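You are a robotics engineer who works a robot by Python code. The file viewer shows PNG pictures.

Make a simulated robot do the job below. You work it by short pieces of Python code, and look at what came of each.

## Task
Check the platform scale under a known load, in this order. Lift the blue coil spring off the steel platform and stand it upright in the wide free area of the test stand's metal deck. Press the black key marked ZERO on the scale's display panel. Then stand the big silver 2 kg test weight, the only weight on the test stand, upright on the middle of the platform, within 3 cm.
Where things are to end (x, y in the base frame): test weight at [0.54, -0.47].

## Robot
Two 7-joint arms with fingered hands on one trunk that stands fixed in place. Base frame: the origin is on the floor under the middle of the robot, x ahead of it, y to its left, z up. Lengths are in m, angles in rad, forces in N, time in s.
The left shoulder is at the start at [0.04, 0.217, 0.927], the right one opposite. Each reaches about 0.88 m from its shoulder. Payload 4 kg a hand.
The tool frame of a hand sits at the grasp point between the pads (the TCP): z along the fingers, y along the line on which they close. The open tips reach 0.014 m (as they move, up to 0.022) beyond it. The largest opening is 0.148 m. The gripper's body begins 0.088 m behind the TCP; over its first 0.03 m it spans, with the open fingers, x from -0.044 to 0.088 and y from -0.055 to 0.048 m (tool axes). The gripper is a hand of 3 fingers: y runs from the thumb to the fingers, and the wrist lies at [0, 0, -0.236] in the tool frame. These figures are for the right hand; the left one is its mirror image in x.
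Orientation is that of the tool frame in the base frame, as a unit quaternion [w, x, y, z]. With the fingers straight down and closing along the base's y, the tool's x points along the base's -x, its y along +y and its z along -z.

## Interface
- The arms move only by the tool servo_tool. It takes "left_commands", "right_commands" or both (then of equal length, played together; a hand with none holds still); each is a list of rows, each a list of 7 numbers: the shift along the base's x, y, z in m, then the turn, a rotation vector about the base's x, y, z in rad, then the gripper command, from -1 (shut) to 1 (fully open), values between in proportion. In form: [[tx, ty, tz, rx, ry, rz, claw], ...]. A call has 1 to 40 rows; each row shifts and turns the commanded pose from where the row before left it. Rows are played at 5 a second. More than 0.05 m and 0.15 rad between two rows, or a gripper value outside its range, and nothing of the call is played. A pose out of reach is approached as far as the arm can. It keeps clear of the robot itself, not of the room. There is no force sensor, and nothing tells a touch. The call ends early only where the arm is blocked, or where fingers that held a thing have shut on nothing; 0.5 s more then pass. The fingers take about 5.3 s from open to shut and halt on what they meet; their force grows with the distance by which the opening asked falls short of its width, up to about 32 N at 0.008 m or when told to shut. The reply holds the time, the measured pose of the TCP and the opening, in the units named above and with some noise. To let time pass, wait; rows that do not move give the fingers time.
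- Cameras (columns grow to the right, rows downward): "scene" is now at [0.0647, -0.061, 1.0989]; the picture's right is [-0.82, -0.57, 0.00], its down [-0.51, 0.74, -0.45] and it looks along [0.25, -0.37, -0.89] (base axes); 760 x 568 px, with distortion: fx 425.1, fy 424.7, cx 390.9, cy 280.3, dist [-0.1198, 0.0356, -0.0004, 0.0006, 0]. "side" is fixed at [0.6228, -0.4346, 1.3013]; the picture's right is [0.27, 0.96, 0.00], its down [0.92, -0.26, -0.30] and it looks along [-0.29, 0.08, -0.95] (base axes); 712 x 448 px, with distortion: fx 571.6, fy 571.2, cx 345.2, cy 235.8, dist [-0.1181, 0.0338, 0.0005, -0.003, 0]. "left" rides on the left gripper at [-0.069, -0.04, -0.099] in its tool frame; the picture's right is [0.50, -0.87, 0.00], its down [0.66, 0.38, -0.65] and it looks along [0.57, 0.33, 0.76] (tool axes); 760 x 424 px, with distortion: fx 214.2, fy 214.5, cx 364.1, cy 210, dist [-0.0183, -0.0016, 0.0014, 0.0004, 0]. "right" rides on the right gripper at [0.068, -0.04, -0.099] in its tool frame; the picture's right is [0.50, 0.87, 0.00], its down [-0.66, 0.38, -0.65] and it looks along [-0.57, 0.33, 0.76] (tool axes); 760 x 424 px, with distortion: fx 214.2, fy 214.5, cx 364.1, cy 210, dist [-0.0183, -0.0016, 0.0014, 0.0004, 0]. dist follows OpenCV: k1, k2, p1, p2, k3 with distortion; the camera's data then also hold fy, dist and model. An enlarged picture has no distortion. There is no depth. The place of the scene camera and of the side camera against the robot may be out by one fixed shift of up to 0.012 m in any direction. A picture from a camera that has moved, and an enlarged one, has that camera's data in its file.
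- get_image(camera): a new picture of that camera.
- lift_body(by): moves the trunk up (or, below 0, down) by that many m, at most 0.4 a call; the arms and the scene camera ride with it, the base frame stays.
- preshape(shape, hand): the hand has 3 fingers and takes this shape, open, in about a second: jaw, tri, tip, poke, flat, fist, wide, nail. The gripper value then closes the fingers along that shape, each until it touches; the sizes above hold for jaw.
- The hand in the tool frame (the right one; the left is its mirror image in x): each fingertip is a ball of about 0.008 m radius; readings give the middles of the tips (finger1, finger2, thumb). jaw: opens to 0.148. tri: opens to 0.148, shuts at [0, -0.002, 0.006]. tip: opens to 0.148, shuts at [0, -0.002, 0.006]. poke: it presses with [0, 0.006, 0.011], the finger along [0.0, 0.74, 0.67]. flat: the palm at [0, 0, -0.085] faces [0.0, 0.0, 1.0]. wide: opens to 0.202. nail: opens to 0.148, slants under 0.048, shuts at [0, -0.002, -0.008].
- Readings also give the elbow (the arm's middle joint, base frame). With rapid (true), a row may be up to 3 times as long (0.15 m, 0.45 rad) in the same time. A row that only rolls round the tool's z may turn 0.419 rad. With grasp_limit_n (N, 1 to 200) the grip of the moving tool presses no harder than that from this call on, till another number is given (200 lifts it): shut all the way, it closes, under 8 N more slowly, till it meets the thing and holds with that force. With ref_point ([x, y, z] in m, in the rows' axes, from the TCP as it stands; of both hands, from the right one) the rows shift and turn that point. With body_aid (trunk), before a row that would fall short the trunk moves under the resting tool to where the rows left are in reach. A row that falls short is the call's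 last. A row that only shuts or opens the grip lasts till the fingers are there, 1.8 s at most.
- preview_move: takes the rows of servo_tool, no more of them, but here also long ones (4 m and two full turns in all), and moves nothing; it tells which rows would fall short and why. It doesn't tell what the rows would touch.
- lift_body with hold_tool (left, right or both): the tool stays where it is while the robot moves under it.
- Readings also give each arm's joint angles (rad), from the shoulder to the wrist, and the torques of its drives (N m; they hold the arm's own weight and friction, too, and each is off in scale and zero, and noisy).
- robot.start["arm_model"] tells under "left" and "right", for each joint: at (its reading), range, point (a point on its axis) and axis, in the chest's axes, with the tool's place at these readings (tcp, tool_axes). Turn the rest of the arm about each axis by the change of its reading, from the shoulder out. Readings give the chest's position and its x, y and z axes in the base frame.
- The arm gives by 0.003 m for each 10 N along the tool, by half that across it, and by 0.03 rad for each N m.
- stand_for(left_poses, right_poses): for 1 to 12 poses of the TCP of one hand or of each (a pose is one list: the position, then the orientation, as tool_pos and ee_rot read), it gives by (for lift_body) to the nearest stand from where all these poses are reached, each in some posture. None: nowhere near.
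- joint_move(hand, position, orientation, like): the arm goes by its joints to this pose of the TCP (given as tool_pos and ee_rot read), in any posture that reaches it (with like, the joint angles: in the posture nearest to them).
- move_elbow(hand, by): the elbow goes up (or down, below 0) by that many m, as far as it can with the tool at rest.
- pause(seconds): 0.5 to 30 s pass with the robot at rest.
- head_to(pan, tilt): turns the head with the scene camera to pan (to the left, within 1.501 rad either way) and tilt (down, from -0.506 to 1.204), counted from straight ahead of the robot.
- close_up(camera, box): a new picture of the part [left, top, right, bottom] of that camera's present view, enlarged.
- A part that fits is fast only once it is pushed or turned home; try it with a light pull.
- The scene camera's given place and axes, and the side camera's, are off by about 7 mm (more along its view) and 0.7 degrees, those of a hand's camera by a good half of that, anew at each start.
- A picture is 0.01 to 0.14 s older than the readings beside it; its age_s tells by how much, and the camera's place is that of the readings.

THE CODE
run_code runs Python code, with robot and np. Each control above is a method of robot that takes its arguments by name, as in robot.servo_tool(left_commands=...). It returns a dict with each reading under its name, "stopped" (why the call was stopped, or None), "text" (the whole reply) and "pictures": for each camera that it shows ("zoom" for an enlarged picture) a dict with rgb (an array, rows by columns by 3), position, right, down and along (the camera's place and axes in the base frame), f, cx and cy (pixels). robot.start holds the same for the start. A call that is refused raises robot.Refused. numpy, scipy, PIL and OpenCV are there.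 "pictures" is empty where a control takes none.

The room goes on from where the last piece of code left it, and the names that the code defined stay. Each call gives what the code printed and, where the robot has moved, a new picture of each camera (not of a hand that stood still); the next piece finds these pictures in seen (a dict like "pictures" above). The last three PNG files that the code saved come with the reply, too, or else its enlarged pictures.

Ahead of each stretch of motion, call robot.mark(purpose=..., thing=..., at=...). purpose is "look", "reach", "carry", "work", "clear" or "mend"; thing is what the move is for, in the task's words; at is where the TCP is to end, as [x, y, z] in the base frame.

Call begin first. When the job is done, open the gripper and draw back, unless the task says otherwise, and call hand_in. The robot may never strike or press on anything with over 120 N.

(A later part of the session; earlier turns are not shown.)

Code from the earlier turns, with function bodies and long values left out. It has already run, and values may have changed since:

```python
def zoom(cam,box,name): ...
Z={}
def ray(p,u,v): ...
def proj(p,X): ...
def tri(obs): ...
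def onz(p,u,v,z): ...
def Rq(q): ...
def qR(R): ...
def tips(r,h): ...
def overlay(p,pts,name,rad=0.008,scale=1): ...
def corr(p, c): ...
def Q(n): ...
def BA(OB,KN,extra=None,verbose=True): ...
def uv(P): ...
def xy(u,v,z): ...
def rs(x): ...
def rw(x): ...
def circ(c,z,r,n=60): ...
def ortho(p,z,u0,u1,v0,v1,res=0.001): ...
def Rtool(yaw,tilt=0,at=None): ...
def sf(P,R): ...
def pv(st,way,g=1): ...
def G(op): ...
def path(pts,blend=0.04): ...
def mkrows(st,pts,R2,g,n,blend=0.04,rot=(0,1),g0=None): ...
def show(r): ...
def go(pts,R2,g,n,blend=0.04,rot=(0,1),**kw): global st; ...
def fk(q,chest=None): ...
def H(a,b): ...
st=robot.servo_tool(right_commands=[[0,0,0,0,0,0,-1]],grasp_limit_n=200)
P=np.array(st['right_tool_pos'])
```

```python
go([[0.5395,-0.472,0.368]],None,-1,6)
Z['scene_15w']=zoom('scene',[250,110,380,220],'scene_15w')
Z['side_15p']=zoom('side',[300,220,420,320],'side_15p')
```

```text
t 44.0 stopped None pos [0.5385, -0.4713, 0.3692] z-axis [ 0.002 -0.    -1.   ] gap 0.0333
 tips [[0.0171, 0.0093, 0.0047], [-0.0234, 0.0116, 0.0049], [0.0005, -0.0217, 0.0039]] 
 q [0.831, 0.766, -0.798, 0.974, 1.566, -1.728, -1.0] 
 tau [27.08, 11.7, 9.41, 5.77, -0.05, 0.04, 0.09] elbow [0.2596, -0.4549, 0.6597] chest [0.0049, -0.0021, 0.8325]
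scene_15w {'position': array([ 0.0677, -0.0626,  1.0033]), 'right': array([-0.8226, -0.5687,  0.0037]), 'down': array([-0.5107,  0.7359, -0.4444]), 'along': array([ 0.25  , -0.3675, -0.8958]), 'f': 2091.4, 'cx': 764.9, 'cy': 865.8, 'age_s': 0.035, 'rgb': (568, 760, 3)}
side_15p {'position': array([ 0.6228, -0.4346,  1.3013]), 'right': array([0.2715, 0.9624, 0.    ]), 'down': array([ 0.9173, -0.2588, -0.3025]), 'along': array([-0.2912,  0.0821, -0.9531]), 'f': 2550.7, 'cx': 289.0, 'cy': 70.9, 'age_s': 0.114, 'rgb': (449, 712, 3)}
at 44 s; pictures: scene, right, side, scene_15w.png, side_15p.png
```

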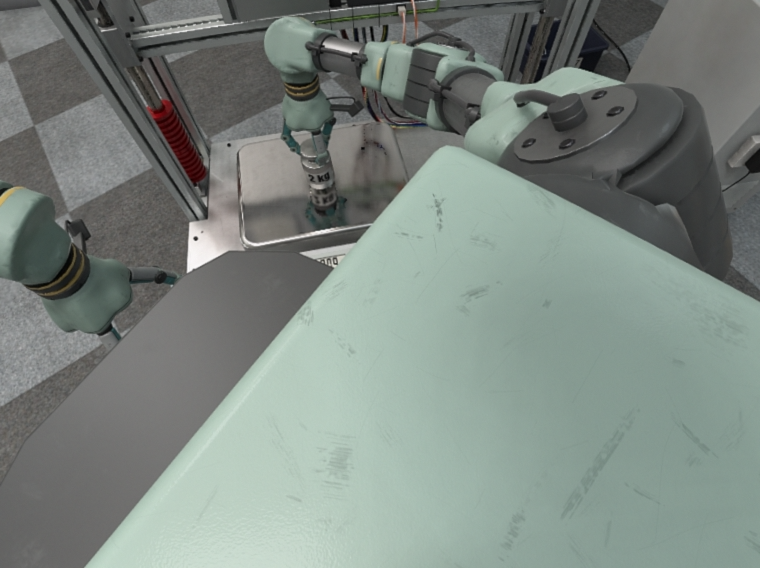

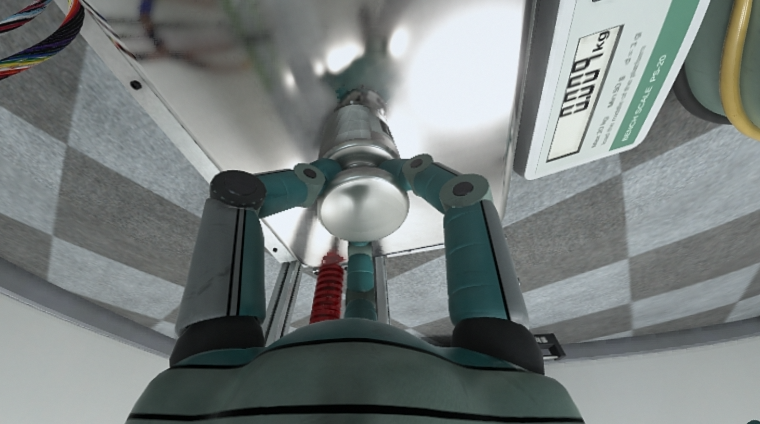

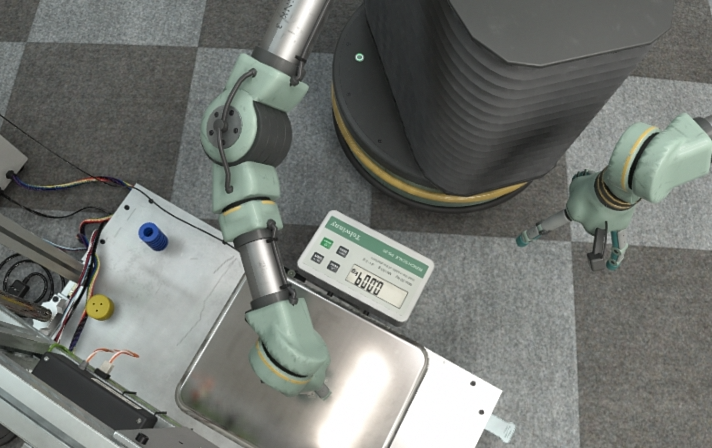

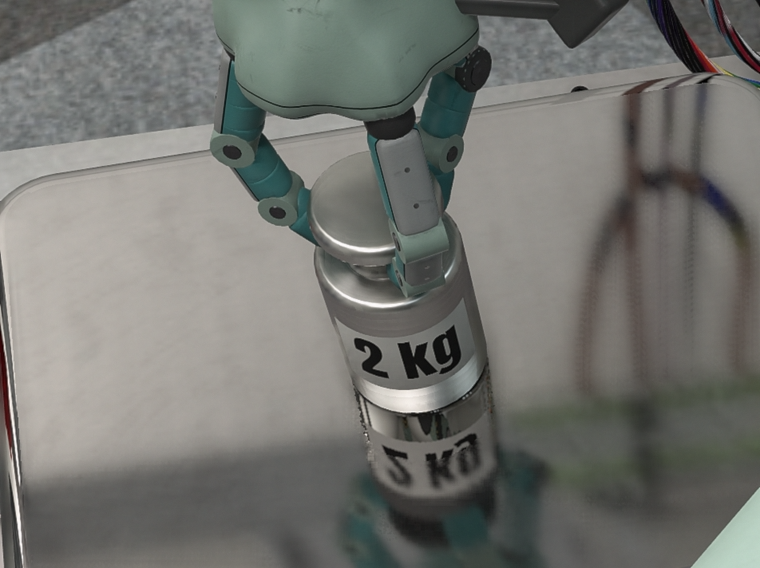

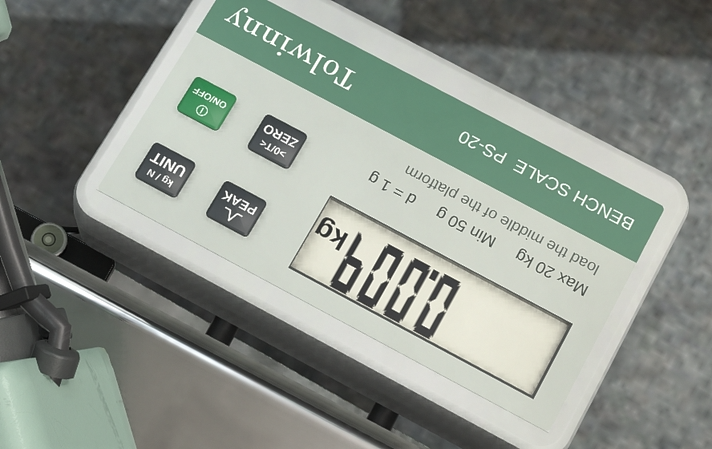

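```python
st=robot.servo_tool(right_commands=[[0,0,-0.0015,0,0,0,-1]]*2);show(st)
Z['side_16p']=zoom('side',[300,220,420,320],'side_16p')
robot.mark(purpose='clear',thing='2 kg test weight',at=[0.40,-0.38,0.48])
st=robot.servo_tool(right_commands=[[0,0,0,0,0,0,G(0.084)]]);show(st)
Z['scene_17w']=zoom('scene',[250,110,380,220],'scene_17w')
```

```text
t 44.7 stopped None pos [0.5386, -0.4717, 0.3691] z-axis [ 0.004  0.002 -1.   ] gap 0.0333
 tips [[0.0171, 0.0093, 0.0047], [-0.0234, 0.0116, 0.0049], [0.0005, -0.0217, 0.0039]] 
 q [0.831, 0.764, -0.798, 0.97, 1.564, -1.724, -1.005] 
 tau [23.66, 10.85, 8.7, 4.97, 0.15, 0.31, 0.07] elbow [0.2576, -0.4531, 0.6609] chest [0.0044, -0.0018, 0.8326]
side_16p {'position': array([ 0.6228, -0.4346,  1.3013]), 'right': array([0.2715, 0.9624, 0.    ]), 'down': array([ 0.9173, -0.2588, -0.3025]), 'along': array([-0.2912,  0.0821, -0.9531]), 'f': 2550.7, 'cx': 289.0, 'cy': 70.9, 'age_s': 0.099, 'rgb': (449, 712, 3)}
t 46.8 stopped None pos [0.5387, -0.4728, 0.3658] z-axis [ 0.006 -0.    -1.   ] gap 0.084
 tips [[0.0429, 0.0251, 0.0063], [-0.0441, 0.0251, 0.006], [0.0002, -0.05, 0.0056]] 
 q [0.827, 0.761, -0.796, 0.958, 1.555, -1.712, -1.016] 
 tau [15.86, 8.11, 5.34, 2.55, -0.05, 0.13, 0.03] elbow [0.2588, -0.4561, 0.656] chest [0.0035, -0.0019, 0.8313]
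scene_17w {'position': array([ 0.0656, -0.0609,  1.0036]), 'right': array([-0.8226, -0.5686,  0.0028]), 'down': array([-0.5097,  0.7352, -0.4469]), 'along': array([ 0.252 , -0.369 , -0.8946]), 'f': 2091.4, 'cx': 764.9, 'cy': 865.8, 'age_s': 0.022, 'rgb': (568, 760, 3)}
at 47 s; pictures: scene, right, side, side_16p.png, scene_17w.png
```

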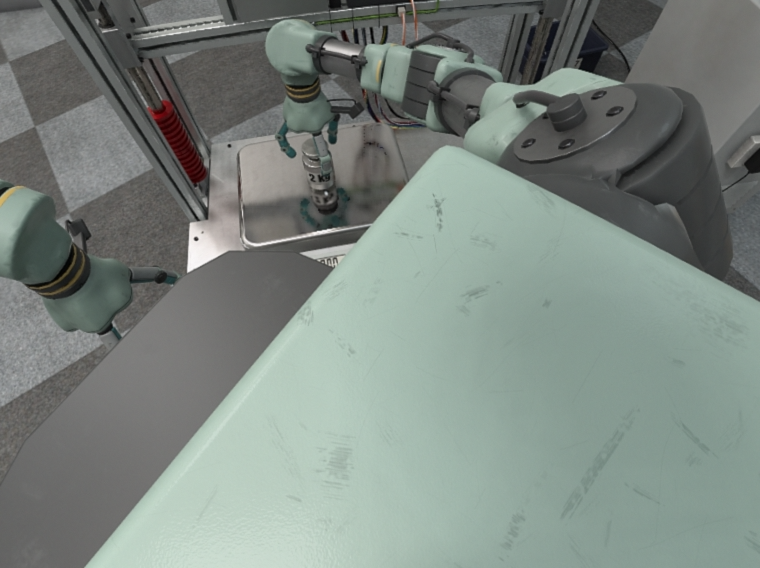

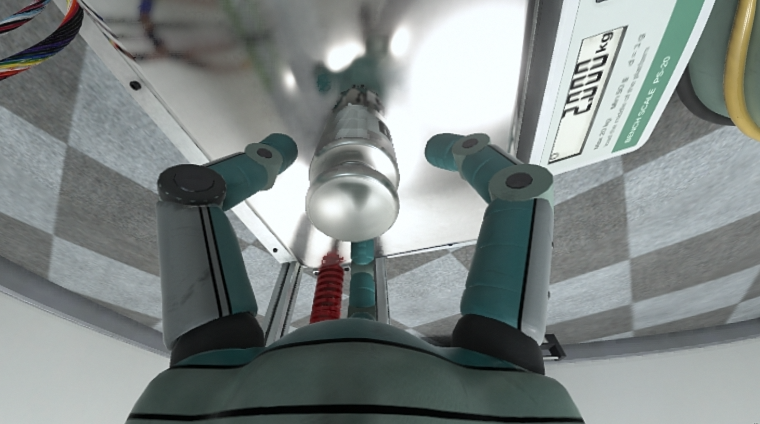

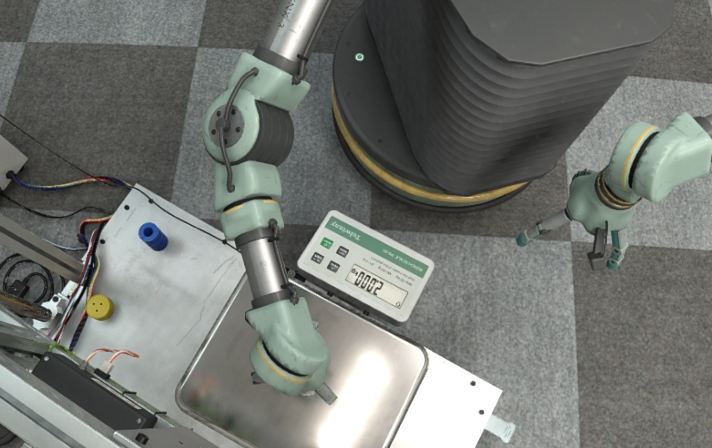

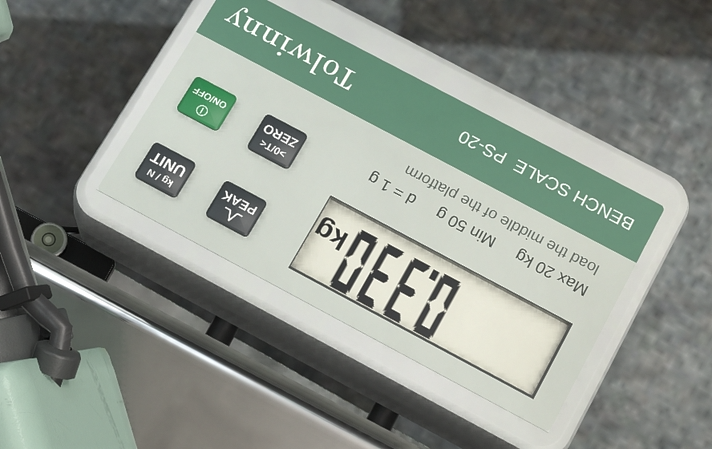

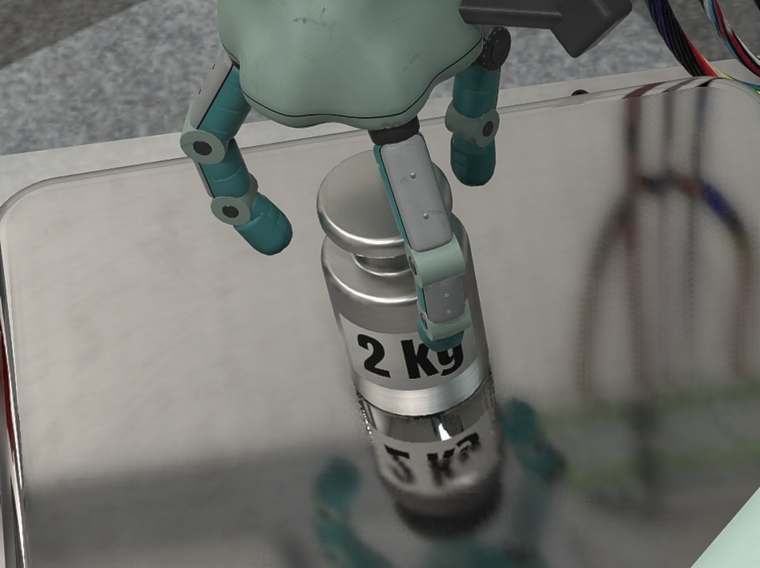

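```python
robot.mark(purpose='clear',thing='2 kg test weight',at=[0.35,-0.38,0.47])
go([[0.5387,-0.4728,0.46],[0.35,-0.38,0.47]],None,1,12,blend=0.04)
Z['side_18']=zoom('side',[80,190,460,448],'side_18')
Z['side_18w']=zoom('side',[255,330,350,410],'side_18w')
Z['scene_18w']=zoom('scene',[220,100,420,255],'scene_18w')
```

```text
t 49.5 stopped None pos [0.3494, -0.38, 0.4701] z-axis [ 0.008 -0.002 -1.   ] gap 0.1482
 tips [[0.0716, 0.0409, 0.0063], [-0.0708, 0.0408, 0.0066], [0.0002, -0.0821, 0.0053]] 
 q [0.62, 1.262, -0.887, 2.15, 1.789, -1.82, -0.19] 
 tau [8.93, 10.47, 6.31, 1.63, 0.12, 0.01, 0.15] elbow [0.131, -0.5569, 0.7354] chest [0.0028, -0.0009, 0.8297]
side_18 {'position': array([ 0.6228, -0.4346,  1.3013]), 'right': array([0.2715, 0.9624, 0.    ]), 'down': array([ 0.9173, -0.2588, -0.3025]), 'along': array([-0.2912,  0.0821, -0.9531]), 'f': 960.1, 'cx': 487.8, 'cy': 78.8, 'age_s': 0.09, 'rgb': (449, 712, 3)}
side_18w {'position': array([ 0.6228, -0.4346,  1.3013]), 'right': array([0.2715, 0.9624, 0.    ]), 'down': array([ 0.9173, -0.2588, -0.3025]), 'along': array([-0.2912,  0.0821, -0.9531]), 'f': 3134.2, 'cx': 592.0, 'cy': -518.8, 'age_s': 0.09, 'rgb': (449, 712, 3)}
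scene_18w {'position': array([ 0.0648, -0.061 ,  1.0036]), 'right': array([-0.8226, -0.5686,  0.0021]), 'down': array([-0.5094,  0.7352, -0.4472]), 'along': array([ 0.2527, -0.369 , -0.8944]), 'f': 1486.9, 'cx': 639.4, 'cy': 657.0, 'age_s': 0.044, 'rgb': (568, 760, 3)}
at 50 s; pictures: scene, right, side, side_18.png, side_18w.png, scene_18w.png
```

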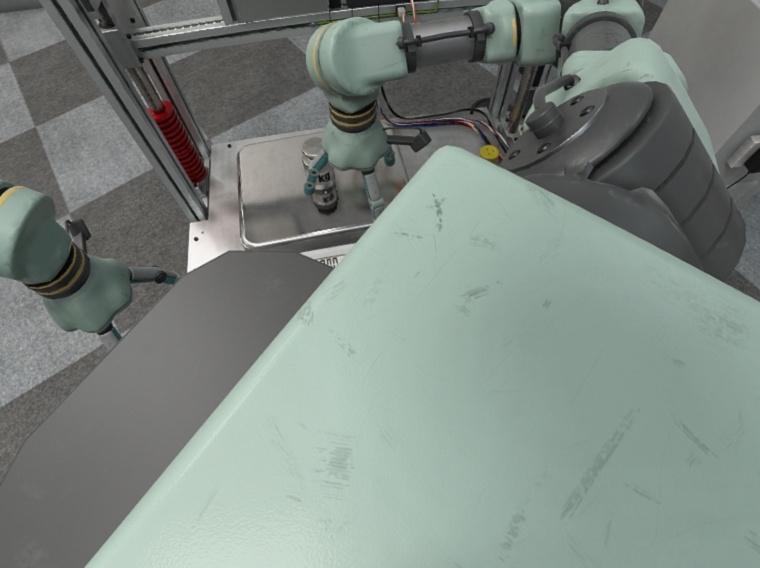

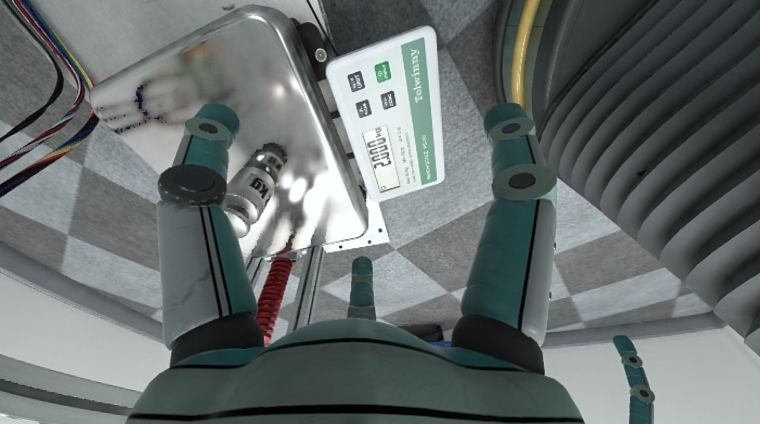

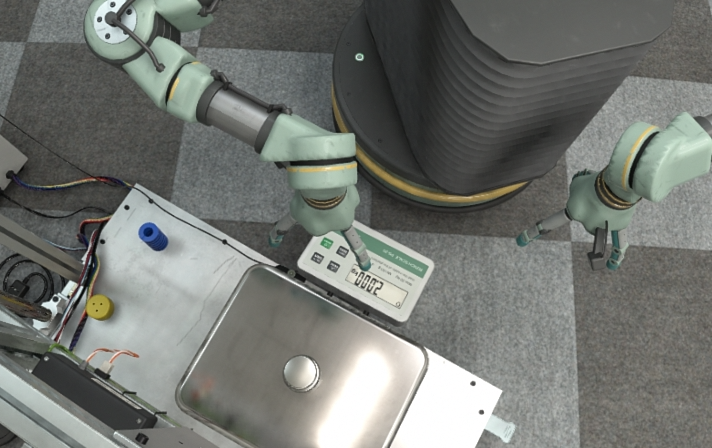

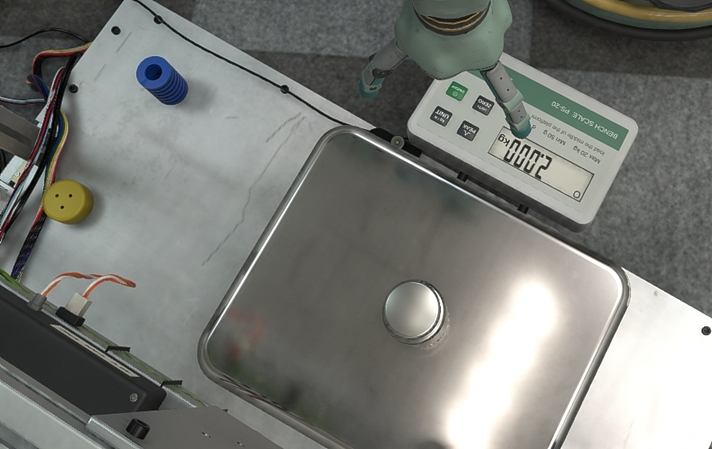

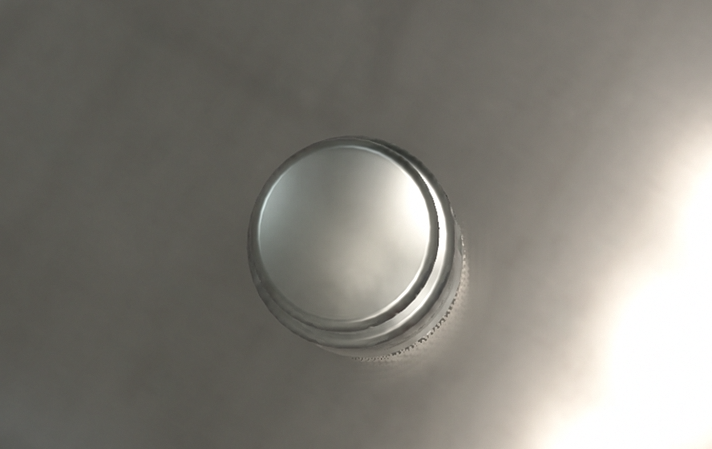

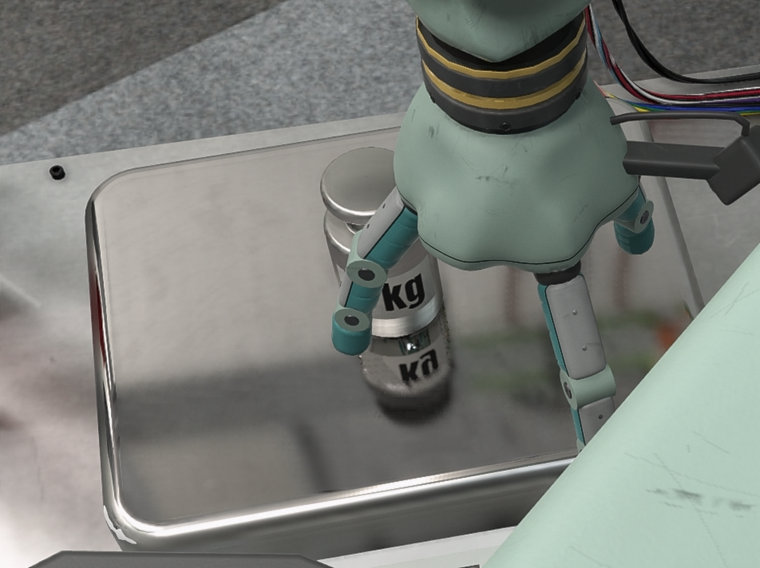

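```python
w=onz(Q('side_18w'),343.5,234.5,0.375);print('weight',w,'off',np.linalg.norm(w[:2]-[.54,-.47]))
print('spring',onz(Q('side_18'),153.5,72,0.23))
```

```text
weight [ 0.5427 -0.4756  0.375 ] off 0.00618869634300177
spring [ 0.1883 -0.7088  0.23  ]
at 50 s; pictures: none, as the robot has not moved
```

Request:
hand_in()

```text
Handed in.
```

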